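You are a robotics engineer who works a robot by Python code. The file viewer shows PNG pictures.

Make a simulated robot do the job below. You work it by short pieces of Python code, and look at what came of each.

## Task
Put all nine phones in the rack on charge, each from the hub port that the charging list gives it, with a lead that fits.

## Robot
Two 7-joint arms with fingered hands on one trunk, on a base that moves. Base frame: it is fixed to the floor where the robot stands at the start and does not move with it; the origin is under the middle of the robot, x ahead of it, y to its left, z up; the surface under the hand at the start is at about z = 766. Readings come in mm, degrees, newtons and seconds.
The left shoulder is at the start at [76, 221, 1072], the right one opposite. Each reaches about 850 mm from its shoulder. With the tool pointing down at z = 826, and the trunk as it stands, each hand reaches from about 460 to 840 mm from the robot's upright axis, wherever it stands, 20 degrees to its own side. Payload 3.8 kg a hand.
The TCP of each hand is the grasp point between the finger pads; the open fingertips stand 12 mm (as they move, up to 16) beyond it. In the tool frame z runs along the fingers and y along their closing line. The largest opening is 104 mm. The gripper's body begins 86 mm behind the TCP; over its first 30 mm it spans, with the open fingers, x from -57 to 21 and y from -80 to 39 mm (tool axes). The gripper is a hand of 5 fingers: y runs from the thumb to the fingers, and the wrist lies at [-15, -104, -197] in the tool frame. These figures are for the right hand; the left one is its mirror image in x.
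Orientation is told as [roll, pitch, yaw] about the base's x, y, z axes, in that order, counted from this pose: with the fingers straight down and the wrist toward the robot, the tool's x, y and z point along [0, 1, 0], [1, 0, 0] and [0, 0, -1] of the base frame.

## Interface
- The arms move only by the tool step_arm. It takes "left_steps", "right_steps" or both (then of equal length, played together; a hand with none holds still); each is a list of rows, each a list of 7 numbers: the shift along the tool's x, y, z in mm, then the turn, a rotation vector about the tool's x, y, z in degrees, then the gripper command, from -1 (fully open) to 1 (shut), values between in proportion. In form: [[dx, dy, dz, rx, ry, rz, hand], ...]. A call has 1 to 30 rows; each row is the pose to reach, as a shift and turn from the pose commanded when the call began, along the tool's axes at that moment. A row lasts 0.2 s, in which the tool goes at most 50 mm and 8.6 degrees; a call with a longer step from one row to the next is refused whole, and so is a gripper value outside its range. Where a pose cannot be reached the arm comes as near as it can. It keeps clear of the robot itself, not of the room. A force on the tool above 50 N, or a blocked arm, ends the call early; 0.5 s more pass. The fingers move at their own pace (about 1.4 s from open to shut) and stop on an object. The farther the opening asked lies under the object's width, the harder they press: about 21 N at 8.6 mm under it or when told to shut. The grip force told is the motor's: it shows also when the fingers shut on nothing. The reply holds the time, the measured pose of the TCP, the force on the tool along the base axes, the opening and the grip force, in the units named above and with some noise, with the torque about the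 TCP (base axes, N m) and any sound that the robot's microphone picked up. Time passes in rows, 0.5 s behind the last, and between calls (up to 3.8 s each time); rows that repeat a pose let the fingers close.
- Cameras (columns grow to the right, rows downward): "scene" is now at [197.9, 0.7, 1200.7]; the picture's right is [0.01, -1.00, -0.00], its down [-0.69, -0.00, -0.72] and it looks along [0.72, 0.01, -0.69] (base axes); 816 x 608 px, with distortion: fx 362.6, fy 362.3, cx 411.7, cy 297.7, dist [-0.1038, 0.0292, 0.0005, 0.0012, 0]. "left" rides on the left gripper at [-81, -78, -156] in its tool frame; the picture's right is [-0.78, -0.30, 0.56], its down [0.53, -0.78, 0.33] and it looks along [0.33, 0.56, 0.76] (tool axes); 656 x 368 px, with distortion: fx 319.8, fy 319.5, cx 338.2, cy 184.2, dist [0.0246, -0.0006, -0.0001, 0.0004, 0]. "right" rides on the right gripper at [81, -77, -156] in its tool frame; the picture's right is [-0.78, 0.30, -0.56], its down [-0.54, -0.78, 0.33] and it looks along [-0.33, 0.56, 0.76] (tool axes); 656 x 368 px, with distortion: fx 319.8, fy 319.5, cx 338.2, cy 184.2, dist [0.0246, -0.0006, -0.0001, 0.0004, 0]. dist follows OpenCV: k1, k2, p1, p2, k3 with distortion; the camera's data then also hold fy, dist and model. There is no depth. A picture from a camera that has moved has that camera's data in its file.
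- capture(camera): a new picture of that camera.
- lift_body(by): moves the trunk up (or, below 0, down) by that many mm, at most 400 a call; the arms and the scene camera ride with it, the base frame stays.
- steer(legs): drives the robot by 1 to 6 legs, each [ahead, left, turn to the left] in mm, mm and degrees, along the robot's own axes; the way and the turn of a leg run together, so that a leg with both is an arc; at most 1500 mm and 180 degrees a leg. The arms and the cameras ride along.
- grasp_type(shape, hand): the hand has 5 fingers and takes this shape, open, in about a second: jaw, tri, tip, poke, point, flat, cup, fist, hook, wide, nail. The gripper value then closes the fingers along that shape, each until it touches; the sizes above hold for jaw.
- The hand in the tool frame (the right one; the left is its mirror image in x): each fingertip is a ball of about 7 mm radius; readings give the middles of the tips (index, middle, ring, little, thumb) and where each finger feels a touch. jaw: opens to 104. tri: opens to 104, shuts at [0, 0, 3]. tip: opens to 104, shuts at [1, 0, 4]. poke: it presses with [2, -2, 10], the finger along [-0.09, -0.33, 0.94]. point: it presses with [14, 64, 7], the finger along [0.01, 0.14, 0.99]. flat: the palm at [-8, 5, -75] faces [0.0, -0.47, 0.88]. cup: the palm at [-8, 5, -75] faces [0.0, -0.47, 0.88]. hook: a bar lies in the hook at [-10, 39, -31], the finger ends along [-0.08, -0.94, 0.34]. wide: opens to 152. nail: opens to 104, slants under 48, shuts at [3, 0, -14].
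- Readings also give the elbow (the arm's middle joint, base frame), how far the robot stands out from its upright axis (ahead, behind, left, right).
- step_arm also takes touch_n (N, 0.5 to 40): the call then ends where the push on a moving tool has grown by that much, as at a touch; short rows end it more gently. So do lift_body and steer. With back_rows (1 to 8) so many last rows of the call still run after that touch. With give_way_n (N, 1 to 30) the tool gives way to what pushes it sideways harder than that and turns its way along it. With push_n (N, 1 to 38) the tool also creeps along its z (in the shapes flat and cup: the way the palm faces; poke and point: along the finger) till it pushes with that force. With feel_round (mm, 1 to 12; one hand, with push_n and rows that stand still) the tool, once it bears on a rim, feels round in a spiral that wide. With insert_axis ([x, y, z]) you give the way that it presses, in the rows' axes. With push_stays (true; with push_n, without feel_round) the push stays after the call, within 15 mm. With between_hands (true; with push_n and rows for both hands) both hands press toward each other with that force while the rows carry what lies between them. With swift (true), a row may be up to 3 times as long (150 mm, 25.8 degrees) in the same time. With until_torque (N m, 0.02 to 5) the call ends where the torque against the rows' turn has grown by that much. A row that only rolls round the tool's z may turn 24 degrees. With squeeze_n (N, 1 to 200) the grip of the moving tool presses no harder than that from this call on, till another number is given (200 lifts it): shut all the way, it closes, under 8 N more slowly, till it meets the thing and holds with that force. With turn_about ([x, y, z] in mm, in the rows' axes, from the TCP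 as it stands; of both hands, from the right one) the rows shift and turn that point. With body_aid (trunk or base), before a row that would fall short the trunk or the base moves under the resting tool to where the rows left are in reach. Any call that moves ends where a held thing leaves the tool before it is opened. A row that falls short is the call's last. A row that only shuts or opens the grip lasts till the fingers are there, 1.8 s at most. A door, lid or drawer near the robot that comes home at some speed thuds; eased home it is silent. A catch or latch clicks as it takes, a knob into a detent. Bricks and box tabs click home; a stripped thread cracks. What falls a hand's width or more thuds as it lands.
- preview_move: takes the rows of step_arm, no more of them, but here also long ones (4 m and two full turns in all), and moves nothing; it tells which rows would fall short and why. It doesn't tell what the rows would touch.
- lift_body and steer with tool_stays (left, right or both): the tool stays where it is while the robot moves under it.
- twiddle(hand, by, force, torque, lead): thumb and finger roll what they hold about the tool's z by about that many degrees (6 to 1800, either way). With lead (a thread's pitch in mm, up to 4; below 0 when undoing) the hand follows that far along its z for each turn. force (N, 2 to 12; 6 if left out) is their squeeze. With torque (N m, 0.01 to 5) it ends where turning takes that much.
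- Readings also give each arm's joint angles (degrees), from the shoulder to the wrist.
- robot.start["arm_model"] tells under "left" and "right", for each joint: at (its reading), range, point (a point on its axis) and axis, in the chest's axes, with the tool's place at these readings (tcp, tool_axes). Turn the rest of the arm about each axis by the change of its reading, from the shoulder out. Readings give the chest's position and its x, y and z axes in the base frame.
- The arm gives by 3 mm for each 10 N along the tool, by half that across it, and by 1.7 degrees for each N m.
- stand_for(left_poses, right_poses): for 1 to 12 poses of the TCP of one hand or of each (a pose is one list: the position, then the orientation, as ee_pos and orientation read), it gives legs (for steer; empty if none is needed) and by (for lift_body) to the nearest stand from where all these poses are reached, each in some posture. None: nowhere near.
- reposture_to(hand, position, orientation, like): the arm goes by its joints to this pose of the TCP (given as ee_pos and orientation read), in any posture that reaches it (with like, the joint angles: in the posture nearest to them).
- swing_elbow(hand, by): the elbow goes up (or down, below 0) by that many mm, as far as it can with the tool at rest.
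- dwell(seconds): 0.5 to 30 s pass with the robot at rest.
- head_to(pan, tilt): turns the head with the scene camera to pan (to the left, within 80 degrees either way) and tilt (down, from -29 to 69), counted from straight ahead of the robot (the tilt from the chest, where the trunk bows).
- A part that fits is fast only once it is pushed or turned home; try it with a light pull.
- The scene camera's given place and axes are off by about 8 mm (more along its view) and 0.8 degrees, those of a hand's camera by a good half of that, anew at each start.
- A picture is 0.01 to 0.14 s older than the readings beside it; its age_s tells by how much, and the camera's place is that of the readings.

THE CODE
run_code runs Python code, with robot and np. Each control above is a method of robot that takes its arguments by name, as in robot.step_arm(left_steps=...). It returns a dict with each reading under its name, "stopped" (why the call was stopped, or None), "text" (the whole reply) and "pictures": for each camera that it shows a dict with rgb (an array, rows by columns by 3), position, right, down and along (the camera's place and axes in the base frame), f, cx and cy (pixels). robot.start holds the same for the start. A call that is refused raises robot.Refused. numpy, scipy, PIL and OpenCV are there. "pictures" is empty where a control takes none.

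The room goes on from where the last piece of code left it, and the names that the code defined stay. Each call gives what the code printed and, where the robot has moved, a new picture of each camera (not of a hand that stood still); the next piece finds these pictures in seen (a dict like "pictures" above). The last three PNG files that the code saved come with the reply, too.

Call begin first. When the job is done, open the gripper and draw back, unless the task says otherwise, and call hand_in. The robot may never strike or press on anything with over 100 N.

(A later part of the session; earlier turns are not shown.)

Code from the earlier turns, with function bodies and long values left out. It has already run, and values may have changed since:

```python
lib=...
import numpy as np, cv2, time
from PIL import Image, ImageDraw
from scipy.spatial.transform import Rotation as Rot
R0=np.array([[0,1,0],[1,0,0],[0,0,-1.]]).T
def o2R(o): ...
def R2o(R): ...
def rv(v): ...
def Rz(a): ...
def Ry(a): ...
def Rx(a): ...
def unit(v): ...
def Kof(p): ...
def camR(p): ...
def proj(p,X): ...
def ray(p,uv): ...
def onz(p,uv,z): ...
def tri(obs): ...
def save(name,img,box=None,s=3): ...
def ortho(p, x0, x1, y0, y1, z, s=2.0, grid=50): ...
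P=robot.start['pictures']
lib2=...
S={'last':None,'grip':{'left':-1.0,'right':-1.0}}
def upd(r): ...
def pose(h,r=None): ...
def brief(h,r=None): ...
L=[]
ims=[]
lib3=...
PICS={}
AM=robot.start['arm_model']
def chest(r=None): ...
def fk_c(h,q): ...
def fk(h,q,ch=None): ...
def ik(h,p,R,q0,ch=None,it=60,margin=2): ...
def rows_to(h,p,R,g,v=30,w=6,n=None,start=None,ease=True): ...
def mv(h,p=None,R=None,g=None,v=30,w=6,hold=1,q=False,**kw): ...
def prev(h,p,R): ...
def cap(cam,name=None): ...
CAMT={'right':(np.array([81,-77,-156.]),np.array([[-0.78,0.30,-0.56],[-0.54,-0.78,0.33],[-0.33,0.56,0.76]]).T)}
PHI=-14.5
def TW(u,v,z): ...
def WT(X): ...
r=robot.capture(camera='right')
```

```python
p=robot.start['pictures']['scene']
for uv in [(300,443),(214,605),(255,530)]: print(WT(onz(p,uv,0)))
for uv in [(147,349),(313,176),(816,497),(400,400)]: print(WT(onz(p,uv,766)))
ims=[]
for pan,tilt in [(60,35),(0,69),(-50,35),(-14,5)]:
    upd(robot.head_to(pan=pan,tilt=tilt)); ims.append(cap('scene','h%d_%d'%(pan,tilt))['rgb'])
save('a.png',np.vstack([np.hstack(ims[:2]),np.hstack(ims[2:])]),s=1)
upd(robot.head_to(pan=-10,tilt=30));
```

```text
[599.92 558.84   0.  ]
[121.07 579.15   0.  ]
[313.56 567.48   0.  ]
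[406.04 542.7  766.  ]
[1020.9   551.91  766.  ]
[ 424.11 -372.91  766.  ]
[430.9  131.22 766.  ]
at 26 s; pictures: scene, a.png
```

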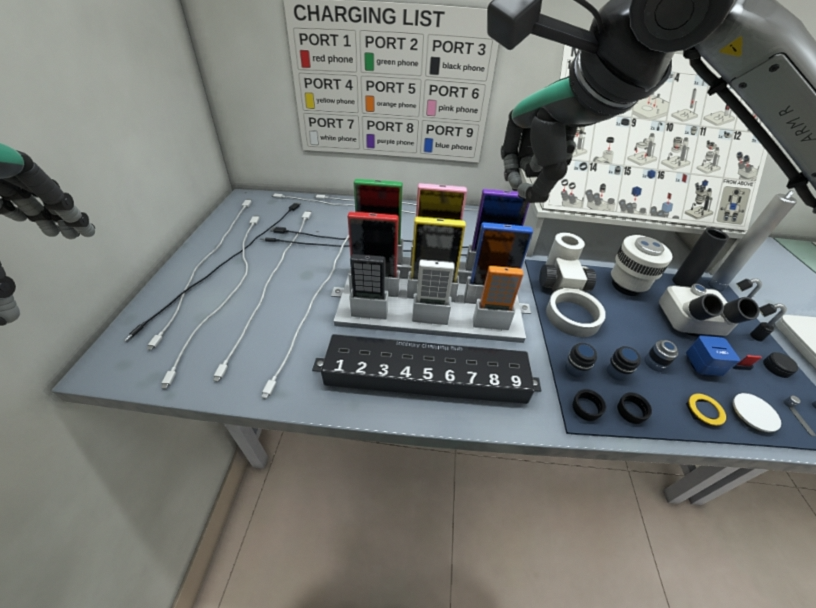

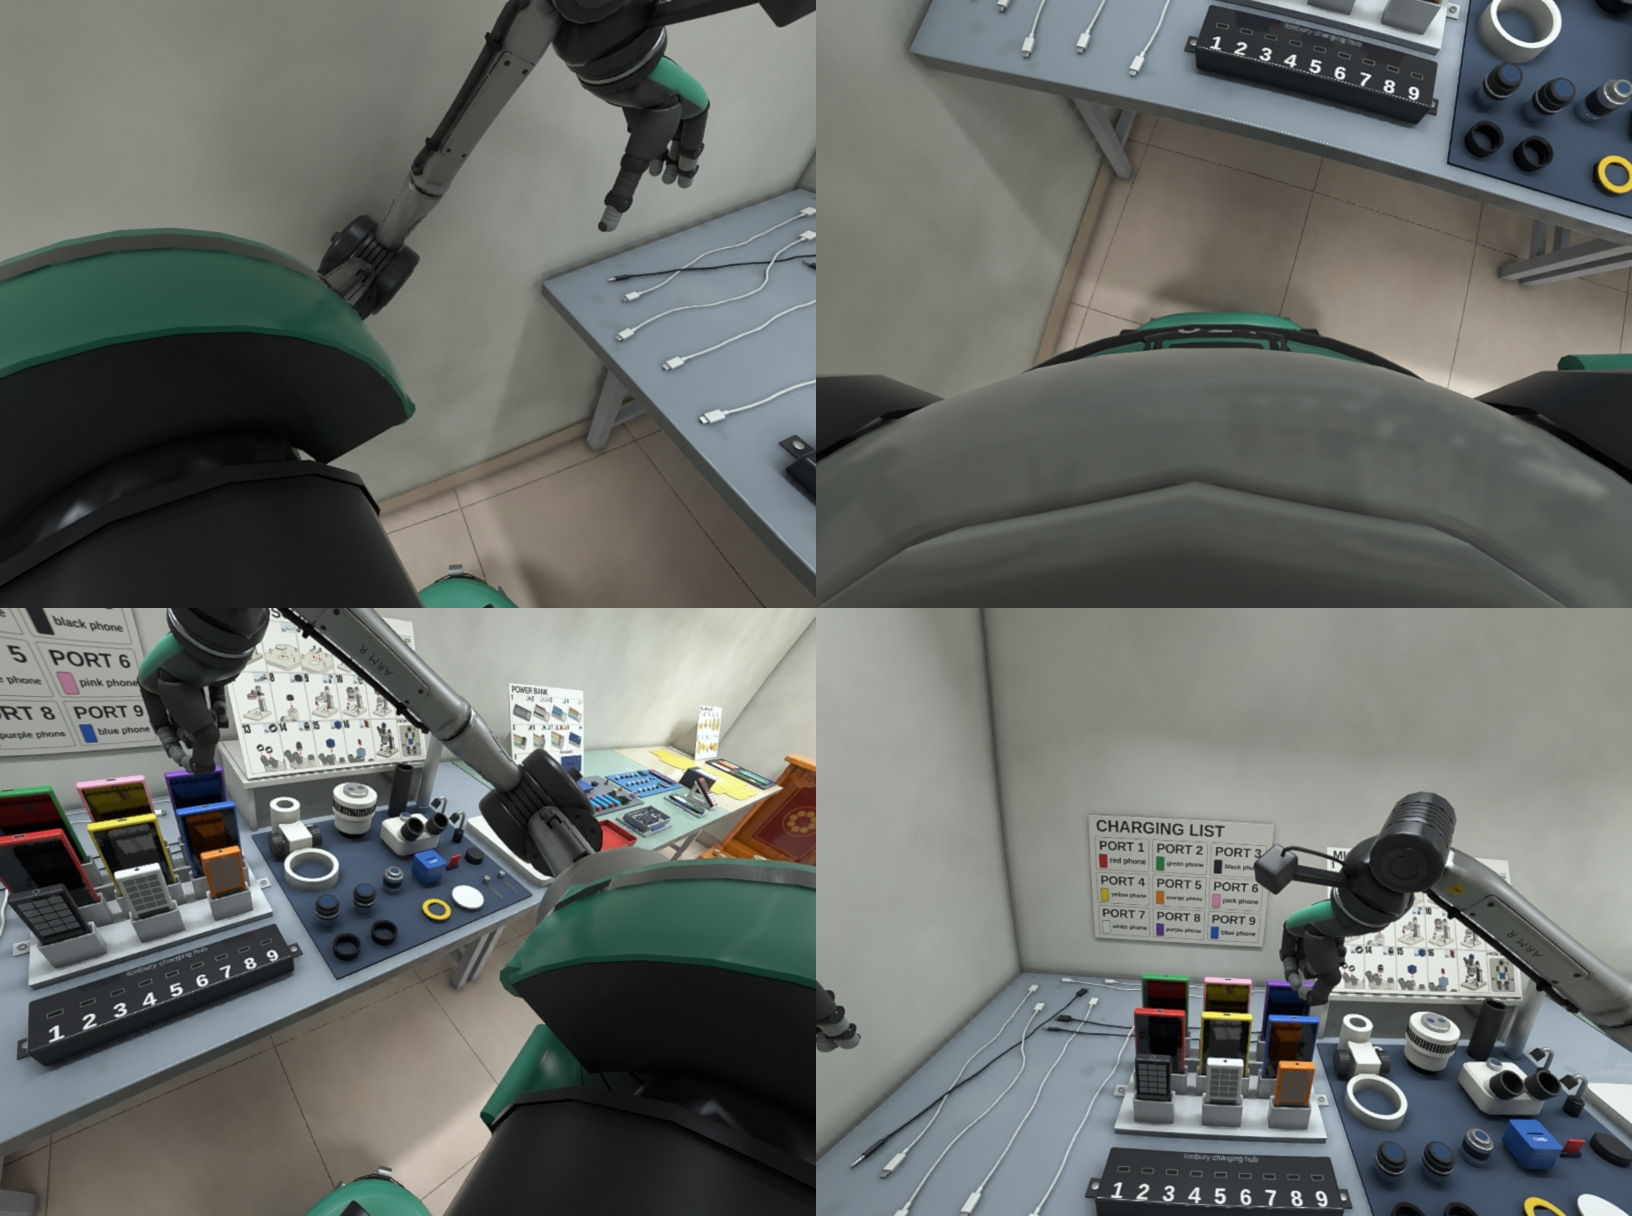

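```python
upd(robot.grasp_type(shape='tip',hand='right')); S['grip']['right']=0.8
views=[([640,-200,1000],[0,0,0]),([700,-120,1000],[0,10,-15]),([620,-100,1000],[0,0,30]),([560,-120,960],[0,0,0]),([520,-60,900],[0,0,0]),([500,-200,900],[0,0,0])]
for i,(p,o) in enumerate(views):
    t=prev('right',p,o2R(o)).split('\n')[0]
    if 'every row' not in t: print(i,t); continue
    r=mv('right',p,o2R(o),hold=2); print(r['right_joint angles'],r['right_elbow'],r['chest position'])
    c=cap('right','s%d'%i); print(c['tR'].T@(c['position']-c['tp']))
names=[n for n in PICS if n[0]=='s']
ims=[PICS[n]['rgb'] for n in names]
while len(ims)%2: ims.append(ims[-1]*0)
save('a.png',np.vstack([np.hstack(ims[i:i+2]) for i in range(0,len(ims),2)]),s=1.25)
```

```text
R t 28.8 p [641.4, -200.1, 998.3] o [0.0, 0.2, 0.0] F [0.4, -0.5, 0.6] gap 12.7 gf 0.1 {'right_mean force': [0.24, 0.25, 0.2]} 
[91.1, 41.3, -52.4, 91.1, -124.6, 90.8, -142.6] [309.2, -396.1, 1042.4] [36.8, -0.4, 1081.6]
[  80.1   -78.04 -154.63]
R t 30.3 p [701.2, -120.8, 1004.7] o [0.2, 9.7, -15.0] F [0.5, -1.2, 0.4] gap 9.3 gf 0.0 {'right_mean force': [0.45, 0.22, -0.51]} 
   err 4.9 mm 0.4 deg
[103.9, 14.1, -59.5, 52.9, -129.7, 95.5, -135.4] [364.3, -267.0, 1094.1] [36.7, -0.9, 1081.6]
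[  80.68  -76.62 -154.62]
R t 32.4 p [619.5, -99.2, 998.5] o [-0.3, -0.1, 29.9] F [-0.2, -0.4, 0.8] gap 9.3 gf 0.0 {'right_mean force': [-0.18, 0.12, 0.37]} 
[89.5, 33.3, -50.9, 90.6, -114.9, 85.7, -163.3] [326.5, -360.2, 1029.5] [35.8, 0.9, 1082.0]
[  80.11  -77.67 -154.56]
R t 34.2 p [559.2, -119.8, 959.6] o [0.1, 0.2, 0.0] F [-0.4, 0.0, 1.2] gap 9.3 gf 0.2 {'right_mean force': [-0.2, -0.25, 0.01]} 
[84.0, 40.2, -53.6, 111.7, -129.1, 98.1, -125.0] [304.0, -392.5, 1011.0] [37.2, 0.3, 1082.4]
[  80.27  -76.95 -156.39]
R t 35.7 p [519.7, -61.6, 900.1] o [0.1, 0.2, 0.1] F [0.1, -0.9, -0.2] gap 9.3 gf 0.0 {'right_mean force': [-0.11, 0.23, -0.2]} 
[79.4, 35.2, -61.3, 118.2, -137.1, 98.8, -113.7] [314.9, -368.4, 984.1] [37.2, 0.3, 1082.4]
[  80.4  -75.5 -154.9]
R t 37.6 p [500.6, -198.9, 899.7] o [-0.2, -0.1, 0.2] F [0.4, -0.2, -0.1] gap 9.3 gf 0.1 {'right_mean force': [0.29, 0.12, -0.01]} 
[71.0, 63.7, -50.7, 129.2, -126.3, 86.2, -123.7] [212.5, -473.3, 1007.5] [37.2, 0.2, 1081.9]
[  79.33  -76.15 -155.41]
at 38 s; pictures: scene, right, a.png
```

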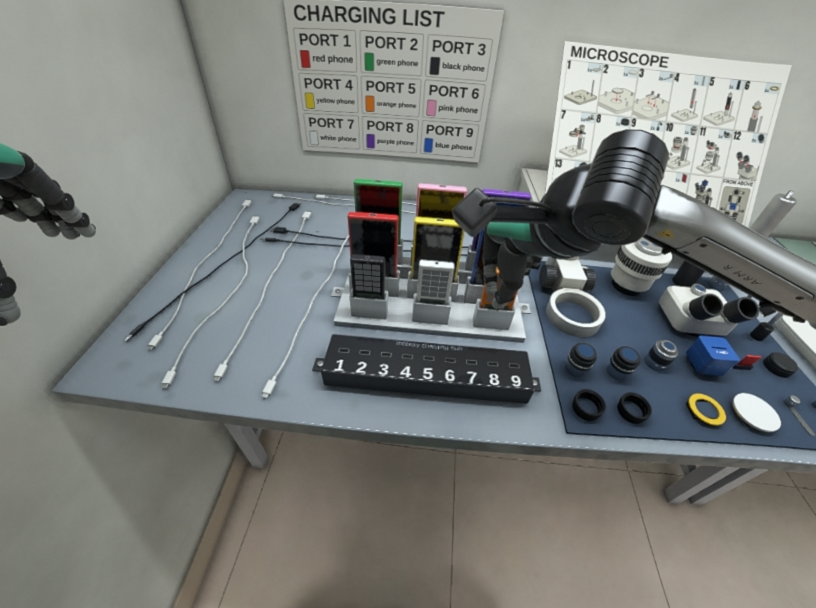

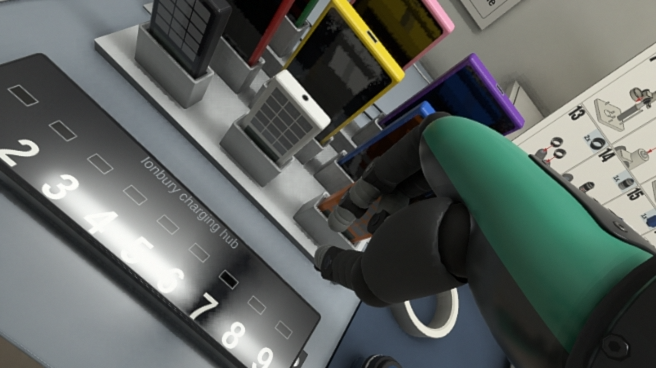

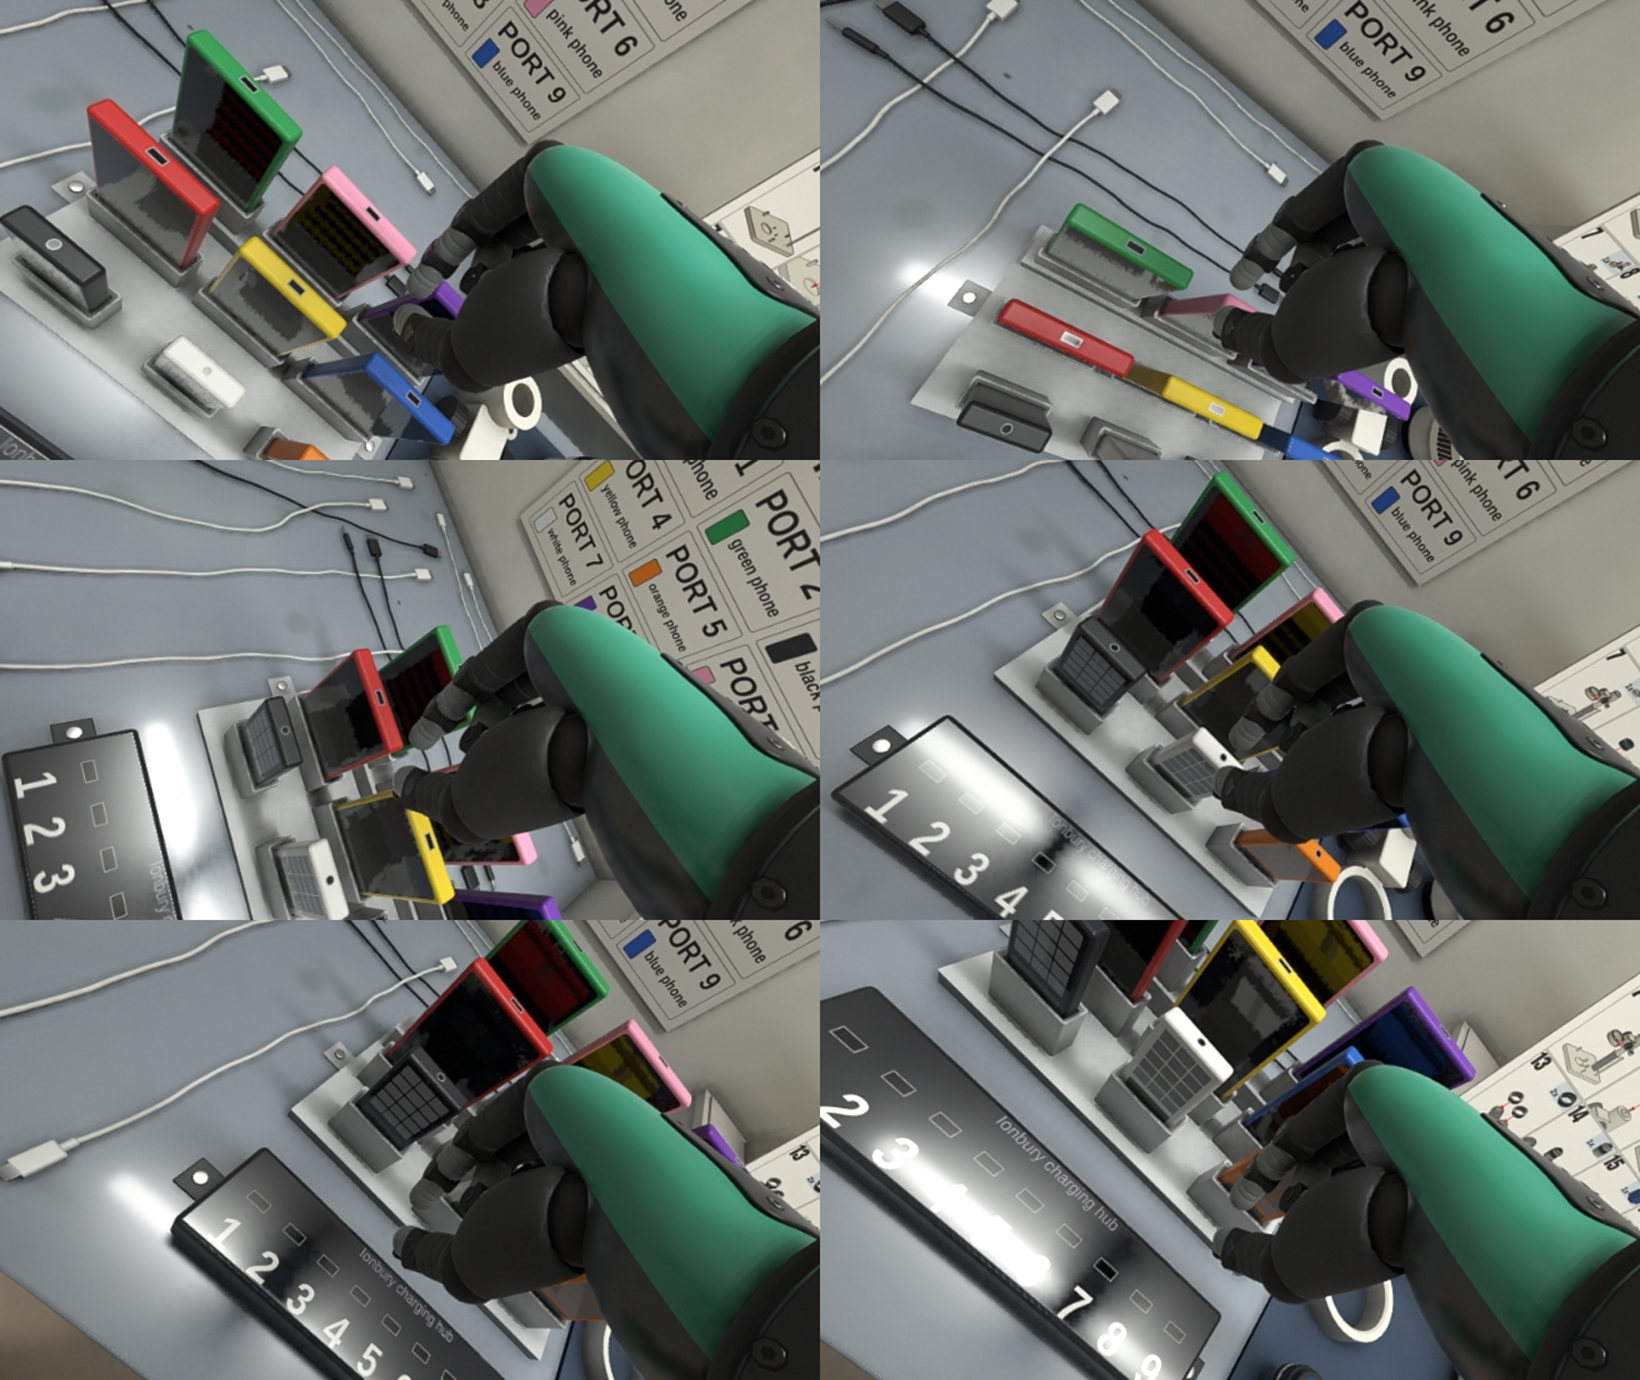

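```python
ref=None; L=[]
for i,d in enumerate([[0,0,-20],[20,0,-10],[-20,0,-10],[0,-20,-10],[0,0,-1],[0,0,0]]):
    r=upd(robot.step_arm(right_steps=[d+[0,0,0,0.8],[0,0,0,0,0,0,0.8],[0,0,0,0,0,0,0.8],[0,0,0,0,0,0,0.8]]))
    c=cap('right'); g=cv2.cvtColor(c['rgb'],cv2.COLOR_RGB2GRAY).astype(np.float32)[40:300,20:280]
    if ref is None: ref=g
    sh,_=cv2.phaseCorrelate(ref,g,cv2.createHanningWindow(g.shape[::-1],cv2.CV_32F))
    print(r['right_ee_pos'],r['right_orientation'],c['position'],c['along']*100,np.array(sh),fk('right',r['right_joint angles'])[0],r['robot x, y, heading'])
```

```text
[500.4, -200.9, 901.0] [-0.1, 0.0, 0.1] [ 423.9 -118.7 1055.8] [ 55.61 -33.34 -76.14] [0. 0.] [ 499.74 -199.03  902.24] [1.9, -0.4, 0.2]
[499.0, -199.6, 900.9] [-0.1, 0.0, 0.1] [ 422.3 -116.8 1056.7] [ 55.71 -33.48 -76.  ] [ 2.21 -0.9 ] [ 498.31 -198.6   902.31] [1.9, -0.4, 0.2]
[497.5, -199.9, 902.1] [-0.1, 0.0, 0.1] [ 422.4 -118.9 1057.1] [ 55.65 -33.55 -76.01] [ 0.61 -0.61] [ 498.53 -199.63  903.67] [1.9, -0.4, 0.2]
[497.9, -198.2, 900.7] [-0.1, 0.0, 0.1] [ 422.  -116.6 1056.1] [ 55.62 -33.41 -76.08] [ 1.86 -0.23] [ 499.04 -199.01  902.68] [1.9, -0.4, 0.2]
[500.5, -198.6, 899.9] [-0.1, 0.0, 0.1] [ 423.8 -117.6 1055. ] [ 55.6  -33.4  -76.11] [ 1.77 -0.23] [ 499.33 -198.06  901.25] [1.9, -0.4, 0.2]
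[500.5, -198.7, 899.8] [-0.1, 0.0, 0.1] [ 423.8 -117.6 1055. ] [ 55.59 -33.43 -76.11] [ 1.61 -0.52] [ 499.64 -199.06  901.32] [1.9, -0.4, 0.2]
at 44 s; pictures: scene
```

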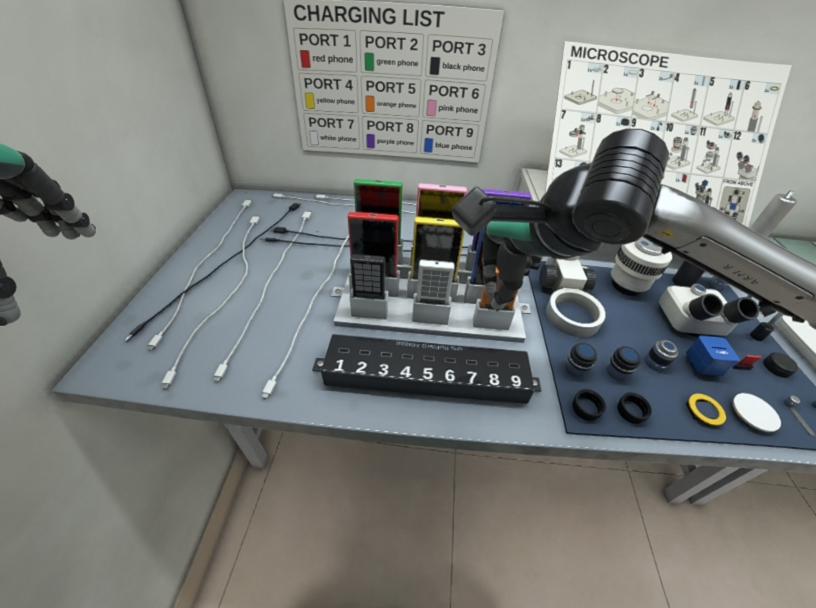

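```python
mv('right',[480,-200,1000],o2R([0,0,0]))
r=upd(robot.steer(legs=[[0,0,-14.5]])); print(r['text'])
for h in ['left','right']: print(h,WT(pose(h)[0]),WT(r[h+'_elbow']))
c=cap('scene','sc1')
```

```text
R t 44.8 p [477.9, -203.1, 997.7] o [-0.1, -0.1, 0.1] F [1.2, 0.4, 0.2] gap 9.3 gf 0.1  
   err 4.4 mm 0.2 deg
t: 46.2
left_ee_pos: [527.2, 113.2, 1008.5]
left_orientation: [-0.1, 0.1, -14.7]
left_ft_force: [-0.5, -0.2, 0.1]
left_wrist_torque: [-0.01, -0.01, -0.01]
left_finger_gap: 103.6
left_gripper_force: 0.1
left_shape: jaw
left_fingertips: [[-5.8, 58.2, 3.7], [10.6, 58.5, 3.6], [28.0, 60.6, -0.6], [43.0, 56.7, -18.8], [-0.2, -59.4, 2.6]]
left_joint angles: [61.0, 46.5, -13.2, 127.0, 54.3, -115.0, 38.3]
left_elbow: [348.2, 349.3, 955.5]
right_ee_pos: [411.4, -317.3, 997.8]
right_orientation: [-0.1, 0.0, -14.6]
right_ft_force: [0.3, -0.3, -0.2]
right_wrist_torque: [0.02, -0.02, -0.01]
right_finger_gap: 9.3
right_gripper_force: 0.1
right_shape: tip
right_fingertips: [[0.8, 11.4, 3.6], [-9.5, -2.6, -46.8], [-25.1, -7.3, -55.1], [-36.1, -8.1, -62.1], [0.1, -13.1, 2.6]]
right_joint angles: [82.3, 61.4, -43.1, 128.9, -113.4, 99.1, -125.4]
right_elbow: [105.4, -512.3, 1038.5]
trunk travel left (down, up): [-159.0, 297.0]
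robot x, y, heading: [-1.8, -3.1, -14.6]
stands out: [557.0, 357.0, 508.0, 544.0]
chest position: [35.1, -8.6, 1081.8]
chest axes: [[0.9414, -0.2473, -0.2295], [0.254, 0.9672, -0.0005], [0.2221, -0.0578, 0.9733]]
head pan, tilt: [-10.0, 29.9]
left [ 482.06  241.59 1008.5 ] [249.65 425.36 955.5 ]
right [ 477.74 -204.19  997.8 ] [ 230.31 -469.59 1038.5 ]
at 46 s; pictures: scene, right, left
```

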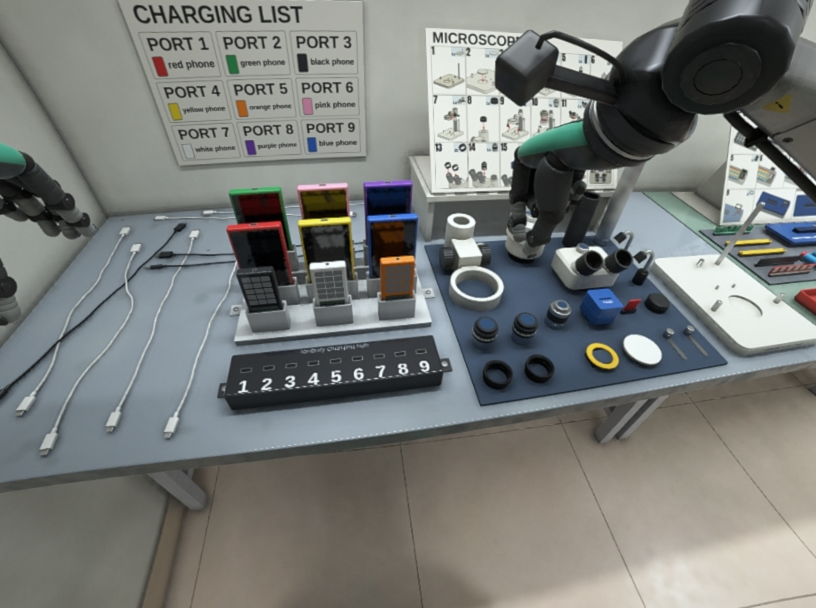

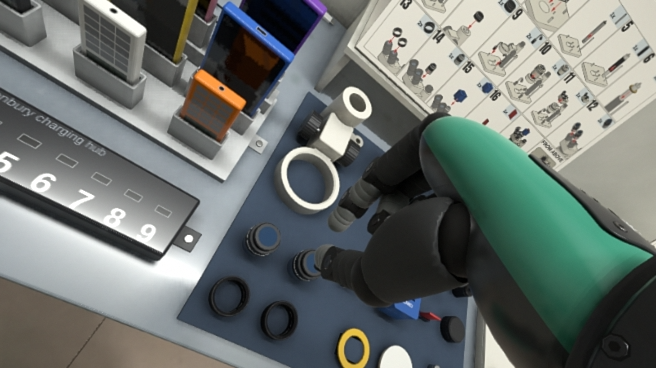

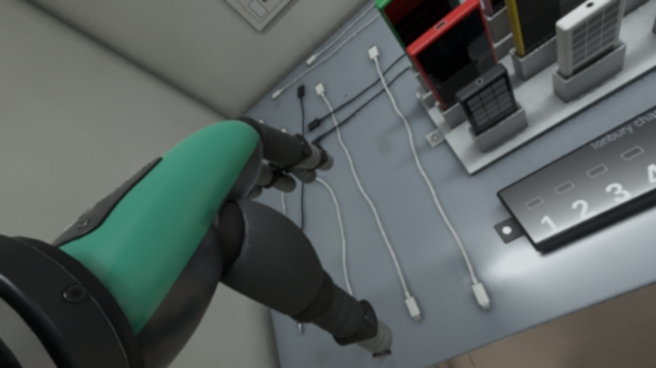

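```python
lib4 = r'''
RT=Rz(PHI).T   # base -> table
def meas(h,r=None):
    r=r or S['last']; return RT@np.array(r[h+'_ee_pos'],float), RT@o2R(r[h+'_orientation'])
def chest(r=None):
    r=r or S['last']; M=np.array(r['chest axes'],float).T
    U,_,Vt=np.linalg.svd(M); return RT@np.array(r['chest position'],float),RT@U@Vt
S['cmd']={h:meas(h) for h in('left','right')}
def pose(h): return S['cmd'][h][0].copy(),S['cmd'][h][1].copy()
def sync(h=None):
    for hh in ([h] if h else ['left','right']): S['cmd'][hh]=meas(hh)
def force(h,r=None,mean=True):
    r=r or S['last']; return RT@np.array(r.get(h+'_mean force',r[h+'_ft_force']) if mean else r[h+'_ft_force'],float)
def f1(a): return '['+' '.join('%.1f'%x for x in a)+']'
def brief(h,r=None):
    r=r or S['last']; p,R=meas(h,r)
    std=('ee_pos','orientation','ft_force','finger_gap','gripper_force','joint angles','elbow','fingertips','shape','wrist_torque','mean force')
    base=('stopped','text','t','pictures','trunk travel left (down, up)','robot x, y, heading','stands out','chest position','chest axes','head pan, tilt','err')
    ex={k:r[k] for k in r if (k.startswith(h+'_') and k[len(h)+1:] not in std) or (not k.startswith(('left_','right_')) and k not in base)}
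    print(h[0].upper(),'p',f1(p),'o',f1(R2o(R)),'F',f1(force(h,r)),'gap',r[h+'_finger_gap'],'gf',r[h+'_gripper_force'],ex or '',('STOP '+str(r['stopped'])) if r.get('stopped') else '')
def arm(h):
    r=S['last']; print('  ',h,'q',r[h+'_joint angles'],'elbow',f1(RT@np.array(r[h+'_elbow'])),'chest',f1(chest()[0]))
def totable(p):
    p=dict(p)
    for k in('position','right','down','along'): p[k]=RT@np.array(p[k],float)
    return p
def step(h,rows,blend=0.3,**kw):
    rows=[[float(x) for x in r] for r in rows]
    p0,Rc=pose(h)
    r=upd(robot.step_arm(**{h+'_steps':rows},**kw)); S['grip'][h]=rows[-1][6]
    pc=p0+Rc@np.array(rows[-1][:3]); Rn=Rc@rv(rows[-1][3:6]); pm,Rm=meas(h)
    e=np.linalg.norm(pm-pc); d=Rot.from_matrix(Rn.T@Rm).as_rotvec(); ea=np.degrees(np.linalg.norm(d))
    r['err']=(e,ea)
    if r['stopped'] or e>6 or ea>2.5 or any(k in kw for k in('push_n','give_way_n','turn_about','body_aid')): sync(h)
    else: S['cmd'][h]=(pc+blend*(pm-pc),Rn@Rot.from_rotvec(blend*d).as_matrix())
    o='left' if h=='right' else 'right'
    if np.linalg.norm(meas(o)[0]-S['cmd'][o][0])>5: sync(o)
    return r
def mv(h,p=None,R=None,g=None,v=30,w=6,hold=2,q=False,**kw):
    p0,Rc=pose(h)
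    p=p0 if p is None else np.array(p,float); R=Rc if R is None else R
    if g is None: g=S['grip'][h]
    while True:
        rows=rows_to(h,p,R,g,v,w); last=len(rows)+hold<=30
        rows=rows+[rows[-1]]*hold if last else rows[:min(28,len(rows)-1)]
        r=step(h,rows,**kw)
        if last or r['stopped'] or r['err'][0]>10: break
    pe,Re=meas(h); e=np.linalg.norm(pe-p); ea=np.degrees(Rot.from_matrix(Re.T@R).magnitude())
    r['err']=(e,ea)
    if not q or r['stopped'] or e>4 or ea>2: brief(h,r)
    if (e>4 or ea>2) and not r['stopped']: print('   err %.1f mm %.1f deg'%(e,ea))
    return r
def rel(h,d,**kw): return mv(h,pose(h)[0]+np.array(d,float),**kw)
def prev(h,p,R,full=False):
    rows=rows_to(h,p,R,S['grip'][h],40,8)
    if len(rows)>30: rows=rows_to(h,p,R,S['grip'][h],n=30)
    t=robot.preview_move(**{h+'_steps':rows})['text']
    return t if full else t.split('\n')[0]
def repo(h,p,R,like=None):
    kw={} if like is None else {'like':[float(x) for x in like]}
    r=upd(robot.reposture_to(hand=h,position=[float(x) for x in RT.T@np.array(p,float)],orientation=[float(x) for x in R2o(RT.T@R)],**kw)); sync(); brief(h); arm(h); return r
def shape(h,s):
    r=upd(robot.grasp_type(shape=s,hand=h)); S['grip'][h]=-1.0; return r
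def cap(cam,name=None):
    p=totable(robot.capture(camera=cam)['pictures'][cam]); p['cam']=cam
    p['T']={h:meas(h) for h in('left','right')}; p['C']={h:pose(h) for h in('left','right')}
    if cam!='scene': p['tp'],p['tR']=meas(cam)
    p['rd']={k:v for k,v in S['last'].items() if k not in('pictures','text')}
    p['raw']={k:p[k].copy() for k in('position','right','down','along')}
    if name: PICS[name]=p
    return fixcam(p)
def fixcam(p): return p
def head(pan,tilt): return upd(robot.head_to(pan=pan,tilt=tilt))
def zoom(p,X,half=50,s=4):
    u,v=proj(p,X) if len(X)==3 else X
    M=np.array([[s,0,(half-u)*s],[0,s,(half-v)*s]],float)
    return cv2.warpAffine(p['rgb'],M,(2*half*s,2*half*s),flags=cv2.INTER_CUBIC)
def tile(ims,n):
    ims=list(ims); H=max(i.shape[0] for i in ims); W=max(i.shape[1] for i in ims)
    ims=[np.pad(i,((0,H-i.shape[0]),(0,W-i.shape[1]),(0,0))) for i in ims]
    while len(ims)%n: ims.append(ims[0]*0)
    return np.vstack([np.hstack(ims[i:i+n]) for i in range(0,len(ims),n)])
'''
open('lib4.py','w').write(lib4); exec(lib4)
for n in list(PICS):
    p=totable(PICS[n]); 
    if 'tp' in p: p['tp']=RT@p['tp']; p['tR']=RT@p['tR']
    p['raw']={k:p[k].copy() for k in('position','right','down','along')}
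    PICS[n]=p
for c in robot.start['pictures']:
    p=totable(robot.start['pictures'][c]); p['cam']=c; p['raw']={k:p[k].copy() for k in('position','right','down','along')}
    if c!='scene': p['tp'],p['tR']=meas(c,robot.start)
    PICS['start_'+c]=p
brief('right'); brief('left')
print(prev('right',[450,-60,1020],o2R([0,0,90])))
mv('right',[450,-60,1020],o2R([0,0,90])); arm('right')
head(-10,30)
ims=[]
for sh,g in [('tip',0.7),('nail',0.7),('tri',0.7)]:
    shape('right',sh); mv('right',g=g); c=cap('scene'); ims.append(zoom(c,pose('right')[0]+[0,0,30],90,3)); print(S['last']['right_fingertips'])
save('a.png',tile(ims,3),s=1)
```

```text
R p [477.7 -204.2 997.8] o [-0.1 0.0 -0.1] F [0.4 -0.2 -0.2] gap 9.3 gf 0.1  
L p [482.1 241.6 1008.5] o [-0.1 0.1 -0.2] F [-0.4 -0.3 0.1] gap 103.6 gf 0.1  
right hand would fall short: row 8, 9, 10, 11, 12 (row 8: joint 7 at its end (1 is at the shoulder); short by 10.0 mm and 6.0 degrees; another posture of the arm reaches the last pose; with body_aid the robot looks for a place from which the rows are in reach)
R p [462.0 -117.0 1010.3] o [-0.3 -0.1 54.3] F [-0.5 -0.2 -1.1] gap 9.3 gf 0.1 {'right hand out of reach, approached as far as the arm can': 'row 11 (row 11: joint 7 at its end (1 is at the shoulder); short by 13.0 mm and 7.0 degrees)', "right joints allow a turn about the tool's z of": [340.0, 0.0]} 
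   err 59.1 mm 35.7 deg
   right q [83.6, 52.8, -42.6, 119.9, -90.5, 86.4, -172.3] elbow [264.3 -443.9 1027.5] chest [37.5 -0.6 1080.7]
R p [462.1 -117.2 1010.3] o [-0.2 -0.1 54.2] F [-0.1 -0.1 -0.1] gap 12.8 gf 0.1 {"right joints allow a turn about the tool's z of": [340.0, 0.0]} 
[[0.7, 14.0, 4.4], [-9.2, -3.9, -47.1], [-25.1, -7.3, -55.1], [-36.1, -8.1, -62.1], [0.1, -16.6, 3.6]]
R p [462.1 -117.2 1010.3] o [-0.2 -0.1 54.2] F [-0.1 -0.2 0.1] gap 16.0 gf 0.2 {"right joints allow a turn about the tool's z of": [340.0, 0.0]} 
[[3.5, 14.8, -13.8], [-9.2, -3.9, -47.1], [-25.1, -7.3, -55.1], [-36.4, -7.9, -60.5], [2.4, -15.9, -15.1]]
R p [462.1 -117.2 1010.3] o [-0.2 -0.1 54.2] F [-0.1 0.2 -0.1] gap 14.7 gf 0.0 {"right joints allow a turn about the tool's z of": [340.0, 0.0]} 
[[8.3, 14.4, 4.3], [-8.8, 14.8, 3.7], [-25.1, -7.3, -55.1], [-36.9, -9.4, -62.3], [-0.1, -14.6, 3.0]]
at 60 s; pictures: scene, right, a.png
```

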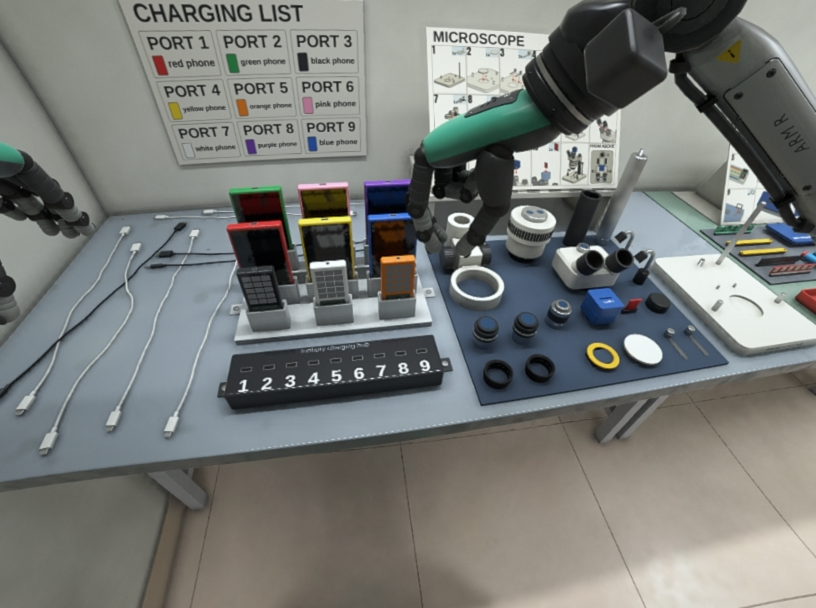

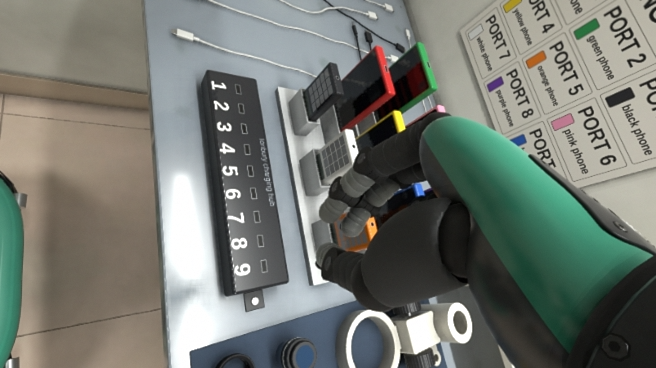

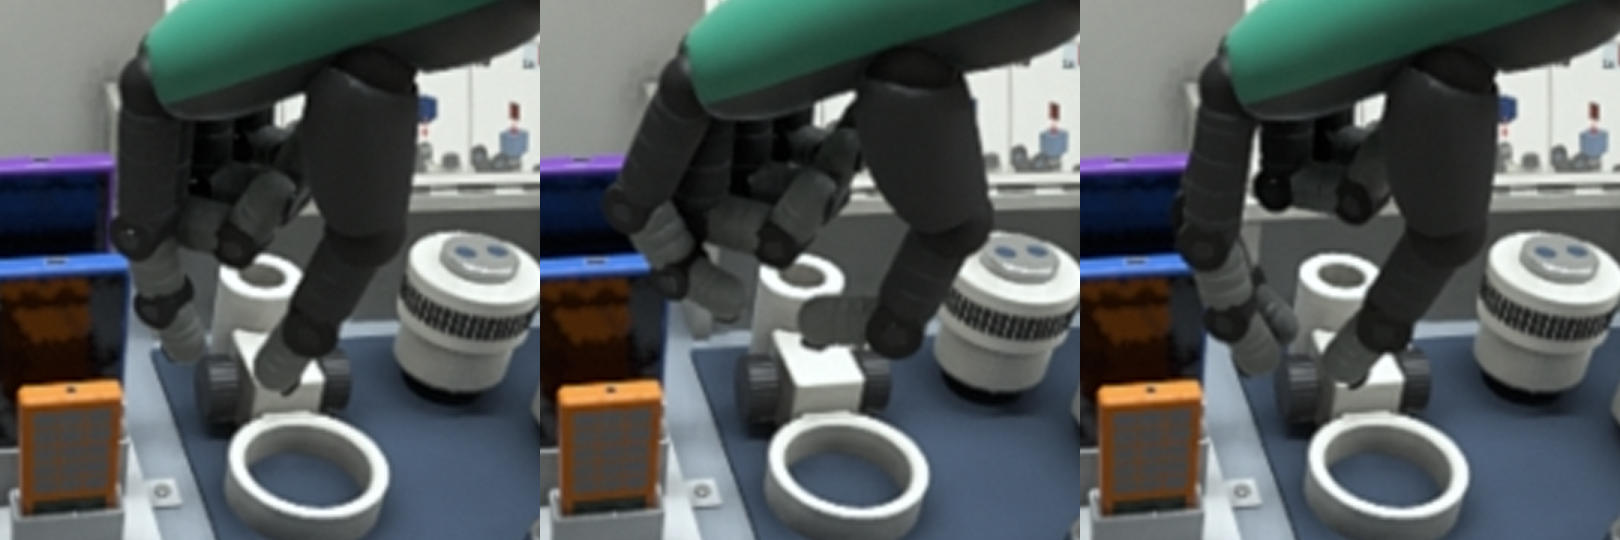

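```python
shape('right','tip'); S['grip']['right']=0.7
mv('right',[440,-170,1060],o2R([0,0,45])); arm('right')
q=np.array(S['last']['right_joint angles']); q2=q.copy(); q2[4]+=180; q2[5]*=-1; q2[6]+=180
print(q2, fk('right',q2)[0])
try:
    repo('right',[440,-170,1060],o2R([0,0,45]),like=q2)
except robot.Refused as e: print('refused',e)
```

```text
R p [439.4 -171.3 1061.4] o [0.6 0.2 45.3] F [-0.2 -0.1 0.1] gap 21.9 gf 5.1 {"right joints allow a turn about the tool's z of": [290.0, 0.0]} 
   right q [87.3, 60.5, -35.9, 121.2, -83.9, 92.3, -166.4] elbow [233.2 -467.0 1051.6] chest [37.4 -0.7 1080.7]
[ 87.3  60.5 -35.9 121.2  96.1 -92.3  13.6] [ 438.65 -171.48 1061.93]
R p [439.7 -170.0 1061.1] o [0.0 0.0 45.1] F [-1.7 0.4 -0.4] gap 14.8 gf 0.1  
   right q [91.4, 63.2, -41.6, 121.7, 97.3, -88.7, 13.5] elbow [223.7 -473.3 1065.5] chest [36.7 -0.2 1082.2]
at 68 s; pictures: scene, right
```

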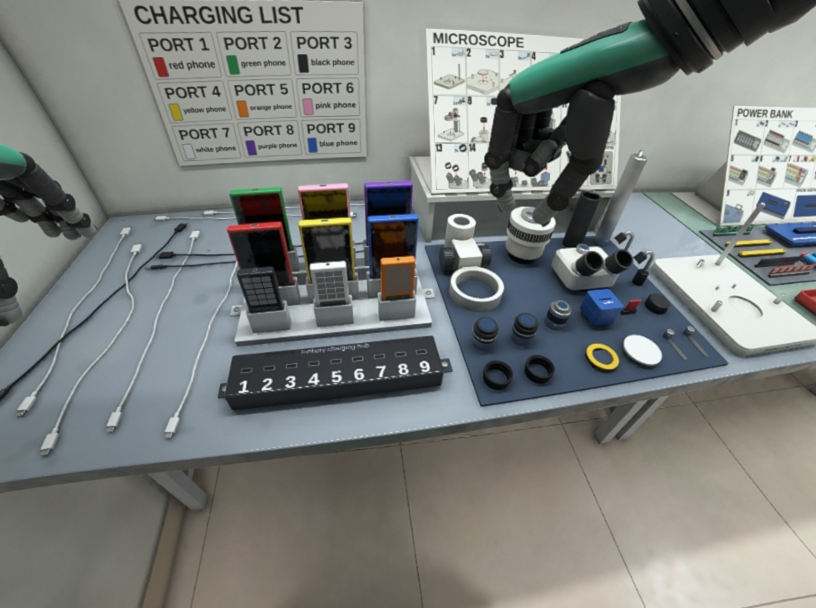

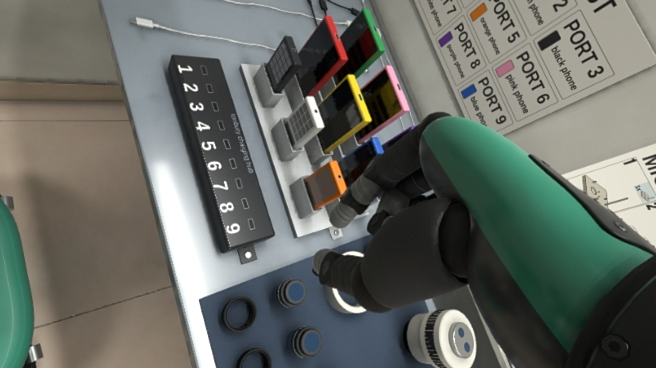

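```python
shape('left','tip'); S['grip']['left']=0.7
for a in [15,30,45]:
    mv('left',[482,250,1010],Ry(-a)@o2R([0,0,0]),q=True); arm('left')
r=upd(robot.swing_elbow(hand='left',by=-100)); arm('left'); print(r['stands out'])
```

```text
left q [46.1, 59.1, -4.7, 138.6, 51.7, -96.0, 42.3] elbow [184.4 468.4 962.2] chest [36.7 -0.2 1082.2]
L p [484.0 250.8 1010.0] o [0.2 -22.8 -0.1] F [-0.2 0.3 0.8] gap 16.4 gf 0.1 {'left hand out of reach, approached as far as the arm can': 'row 3 (row 3: joint 4 at its end (1 is at the shoulder); short by 2.0 mm and 7.0 degrees)', "left joints allow a turn about the tool's z of": [230.0, 0.0]} 
   err 2.2 mm 7.2 deg
   left q [34.2, 60.5, 3.0, 143.7, 45.2, -87.8, 43.3] elbow [152.8 475.4 951.3] chest [36.5 -0.2 1082.6]
L p [485.1 251.9 1010.9] o [0.1 -23.4 -0.1] F [0.1 0.5 0.4] gap 16.4 gf 0.1 {'left hand out of reach, approached as far as the arm can': 'row 1 (row 1: joint 4 at its end (1 is at the shoulder); short by 2.0 mm and 5.0 degrees)', "left joints allow a turn about the tool's z of": [230.0, 0.0]} 
   err 3.7 mm 21.6 deg
   left q [33.7, 60.4, 3.3, 143.9, 44.7, -87.3, 43.3] elbow [153.5 477.1 946.6] chest [36.5 -0.2 1082.6]
   left q [37.8, 29.3, 6.4, 143.9, 28.3, -104.8, 20.4] elbow [210.7 367.0 856.3] chest [36.8 -0.7 1081.0]
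[514.0, 356.0, 439.0, 550.0]
at 73 s; pictures: scene, left
```

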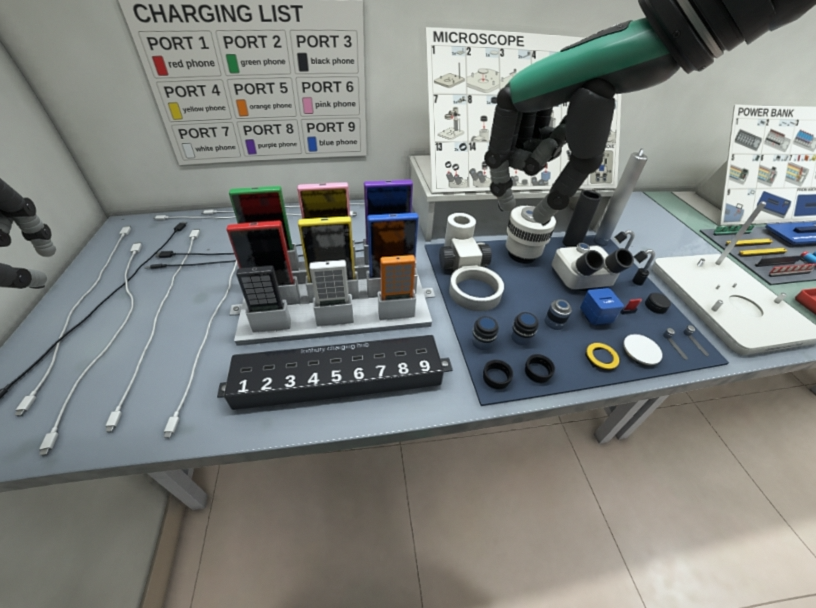

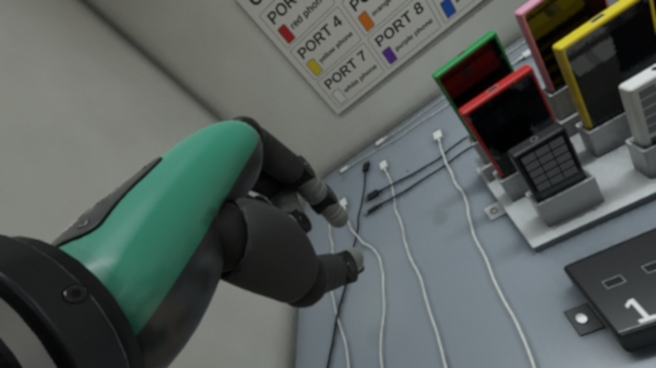

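```python
lib5 = r'''
def sim(h,targets,q0=None,ch=None,start=None):
    q=np.array(S['last'][h+'_joint angles'] if q0 is None else q0,float); p0,Rc=start or (pose(h) if q0 is None else fk(h,q,ch)[:2])
    out=[]
    for p,R in targets:
        p=np.array(p,float); d=Rot.from_matrix(Rc.T@R).as_rotvec()
        n=max(1,int(np.linalg.norm(p-p0)/25),int(np.degrees(np.linalg.norm(d))/6)); emax=0; el=[]
        for i in range(1,n+1):
            q,e=ik(h,p0+(p-p0)*i/n,Rc@Rot.from_rotvec(d*i/n).as_matrix(),q,ch,it=15); emax=max(emax,e); el.append(fk(h,q,ch)[2][3])
        el=np.array(el); out.append((q.copy(),e,emax,el[-1],el[:,1].max())); p0,Rc=p,R
    return out
def psim(h,targets,**kw):
    for (q,e,em,el,vm),t in zip(sim(h,targets,**kw),targets): print(f1(t[0]),'q',np.round(q).astype(int),'e %.0f max %.0f'%(e,em),'elbow',f1(el),'Vmax %.0f'%vm)
def ori(yaw,tilt=0,roll=0):
    # yaw about the vertical; tilt turns about the closing line (+ = fingers toward tool -x at yaw); roll about tool x
    return o2R([0,0,yaw])@Ry(-tilt)@Rx(roll)
'''
open('lib5.py','w').write(lib5); exec(lib5)
print(ori(90,30), Ry(-30)@o2R([0,0,90]))
RL=Ry(-35)@o2R([0,0,0])
psim('left',[([560,300,1060],RL),([580,380,1100],RL)])
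mv('left',[560,300,1060],RL); arm('left')
mv('left',[580,380,1100],RL); arm('left'); print(S['last']['stands out'])
```

```text
[[-0.87  0.    0.5 ]
 [ 0.    1.   -0.  ]
 [-0.5   0.   -0.87]] [[-0.87  0.    0.5 ]
 [ 0.    1.    0.  ]
 [-0.5   0.   -0.87]]
[560.0 300.0 1060.0] q [ 42  30  10 131  29 -88  12] e 0 max 0 elbow [224.1 369.7 867.3] Vmax 370
[580.0 380.0 1100.0] q [ 51  35  17 117  38 -87   3] e 0 max 0 elbow [241.2 395.0 903.6] Vmax 395
L p [558.0 299.1 1059.4] o [-0.2 -34.8 0.1] F [0.5 0.0 0.2] gap 16.4 gf 0.0 {"left joints allow a turn about the tool's z of": [210.0, -110.0]} 
   left q [42.5, 30.0, 10.2, 131.1, 28.8, -88.0, 12.6] elbow [225.4 370.7 868.0] chest [36.9 -0.8 1081.0]
L p [577.1 380.5 1099.3] o [-0.5 -34.8 0.2] F [-0.0 0.2 0.0] gap 16.4 gf 0.1 {"left joints allow a turn about the tool's z of": [190.0, -220.0]} 
   left q [50.4, 35.5, 16.8, 117.6, 38.5, -87.1, 3.8] elbow [240.3 395.5 903.3] chest [36.8 -0.7 1081.0]
[601.0, 356.0, 465.0, 550.0]
at 77 s; pictures: scene, left
```

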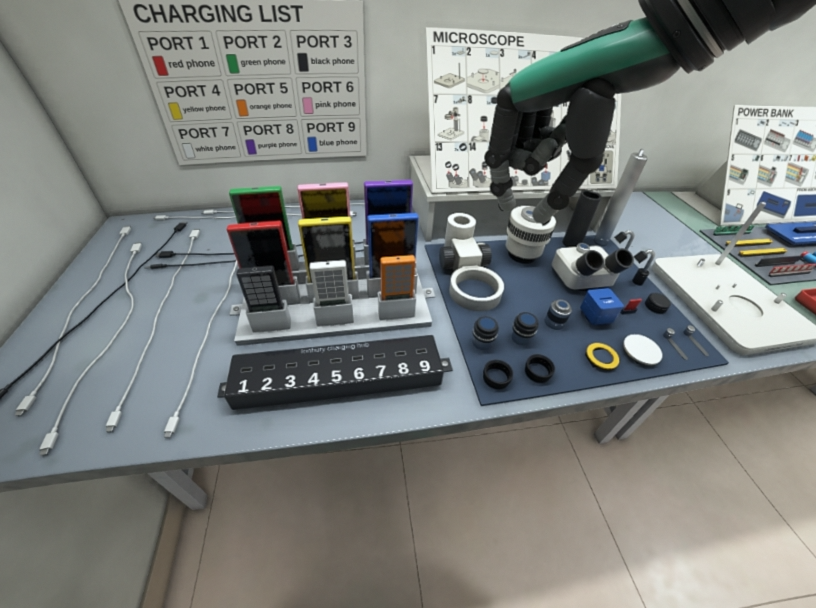

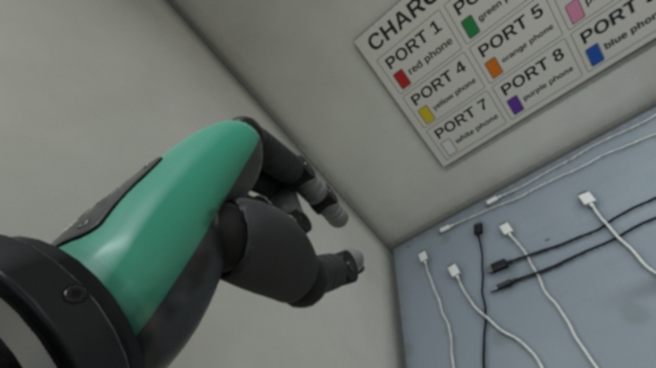

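```python
views=[([520,-100,1000],ori(90,0)),([600,-60,1000],ori(90,20)),([640,60,1010],ori(90,30)),([540,60,940],ori(90,45)),([510,-40,860],ori(90,45)),([510,70,850],ori(90,30)),([480,200,850],ori(90,10)),([470,245,820],ori(90,0))]
psim('right',views)
```

```text
[520.0 -100.0 1000.0] q [ 89  38 -50  91 103 -93 -37] e 0 max 0 elbow [315.1 -385.8 1032.0] Vmax -386
[600.0 -60.0 1000.0] q [ 91  32 -52  87  88 -80 -47] e 0 max 0 elbow [331.7 -358.9 1034.0] Vmax -359
[640.0 60.0 1010.0] q [ 96  15 -59  76  76 -70 -45] e 0 max 0 elbow [362.9 -274.6 1050.9] Vmax -275
[540.0 60.0 940.0] q [ 83  31 -67 116  49 -61 -23] e 0 max 0 elbow [327.8 -347.8 992.3] Vmax -299
[510.0 -40.0 860.0] q [ 70  54 -68 129  46 -47 -27] e 0 max 0 elbow [243.8 -441.9 975.9] Vmax -368
[510.0 70.0 850.0] q [ 77  29 -70 111  54 -60 -22] e 0 max 0 elbow [319.9 -339.6 961.3] Vmax -340
[480.0 200.0 850.0] q [ 82   2 -70  84  67 -67 -19] e 0 max 0 elbow [350.6 -206.0 972.7] Vmax -206
[470.0 245.0 820.0] q [ 80  -9 -70  67  73 -67 -23] e 0 max 0 elbow [340.9 -151.9 969.7] Vmax -152
at 77 s; pictures: none, as the robot has not moved
```

```python
for i,(p,R) in enumerate(views):
    r=mv('right',p,R,hold=3,q=True)
    if r['err'][0]>6: break
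    cap('right','v%d'%i)
brief('right'); arm('right')
save('a.png',tile([PICS['v%d'%i]['rgb'] for i in range(1,7)],2),s=1.1)
c=PICS['v7']; save('b.png',zoom(c,[465,238,769],60,6),s=1)
```

```text
R p [519.4 -103.6 997.1] o [0.0 0.0 90.0] F [-0.1 -0.2 -0.1] gap 14.8 gf 0.0 {"right joints allow a turn about the tool's z of": [230.0, -110.0]} 
   err 4.6 mm 0.0 deg
R p [470.0 244.9 819.0] o [-0.2 0.1 90.3] F [0.1 0.4 -0.1] gap 14.8 gf 0.0 {"right joints allow a turn about the tool's z of": [100.0, -30.0]} 
   right q [84.1, -7.3, -75.1, 67.1, 78.8, -63.2, -22.6] elbow [344.3 -158.4 985.9] chest [37.4 -0.0 1081.4]
at 91 s; pictures: scene, right, a.png, b.png
```

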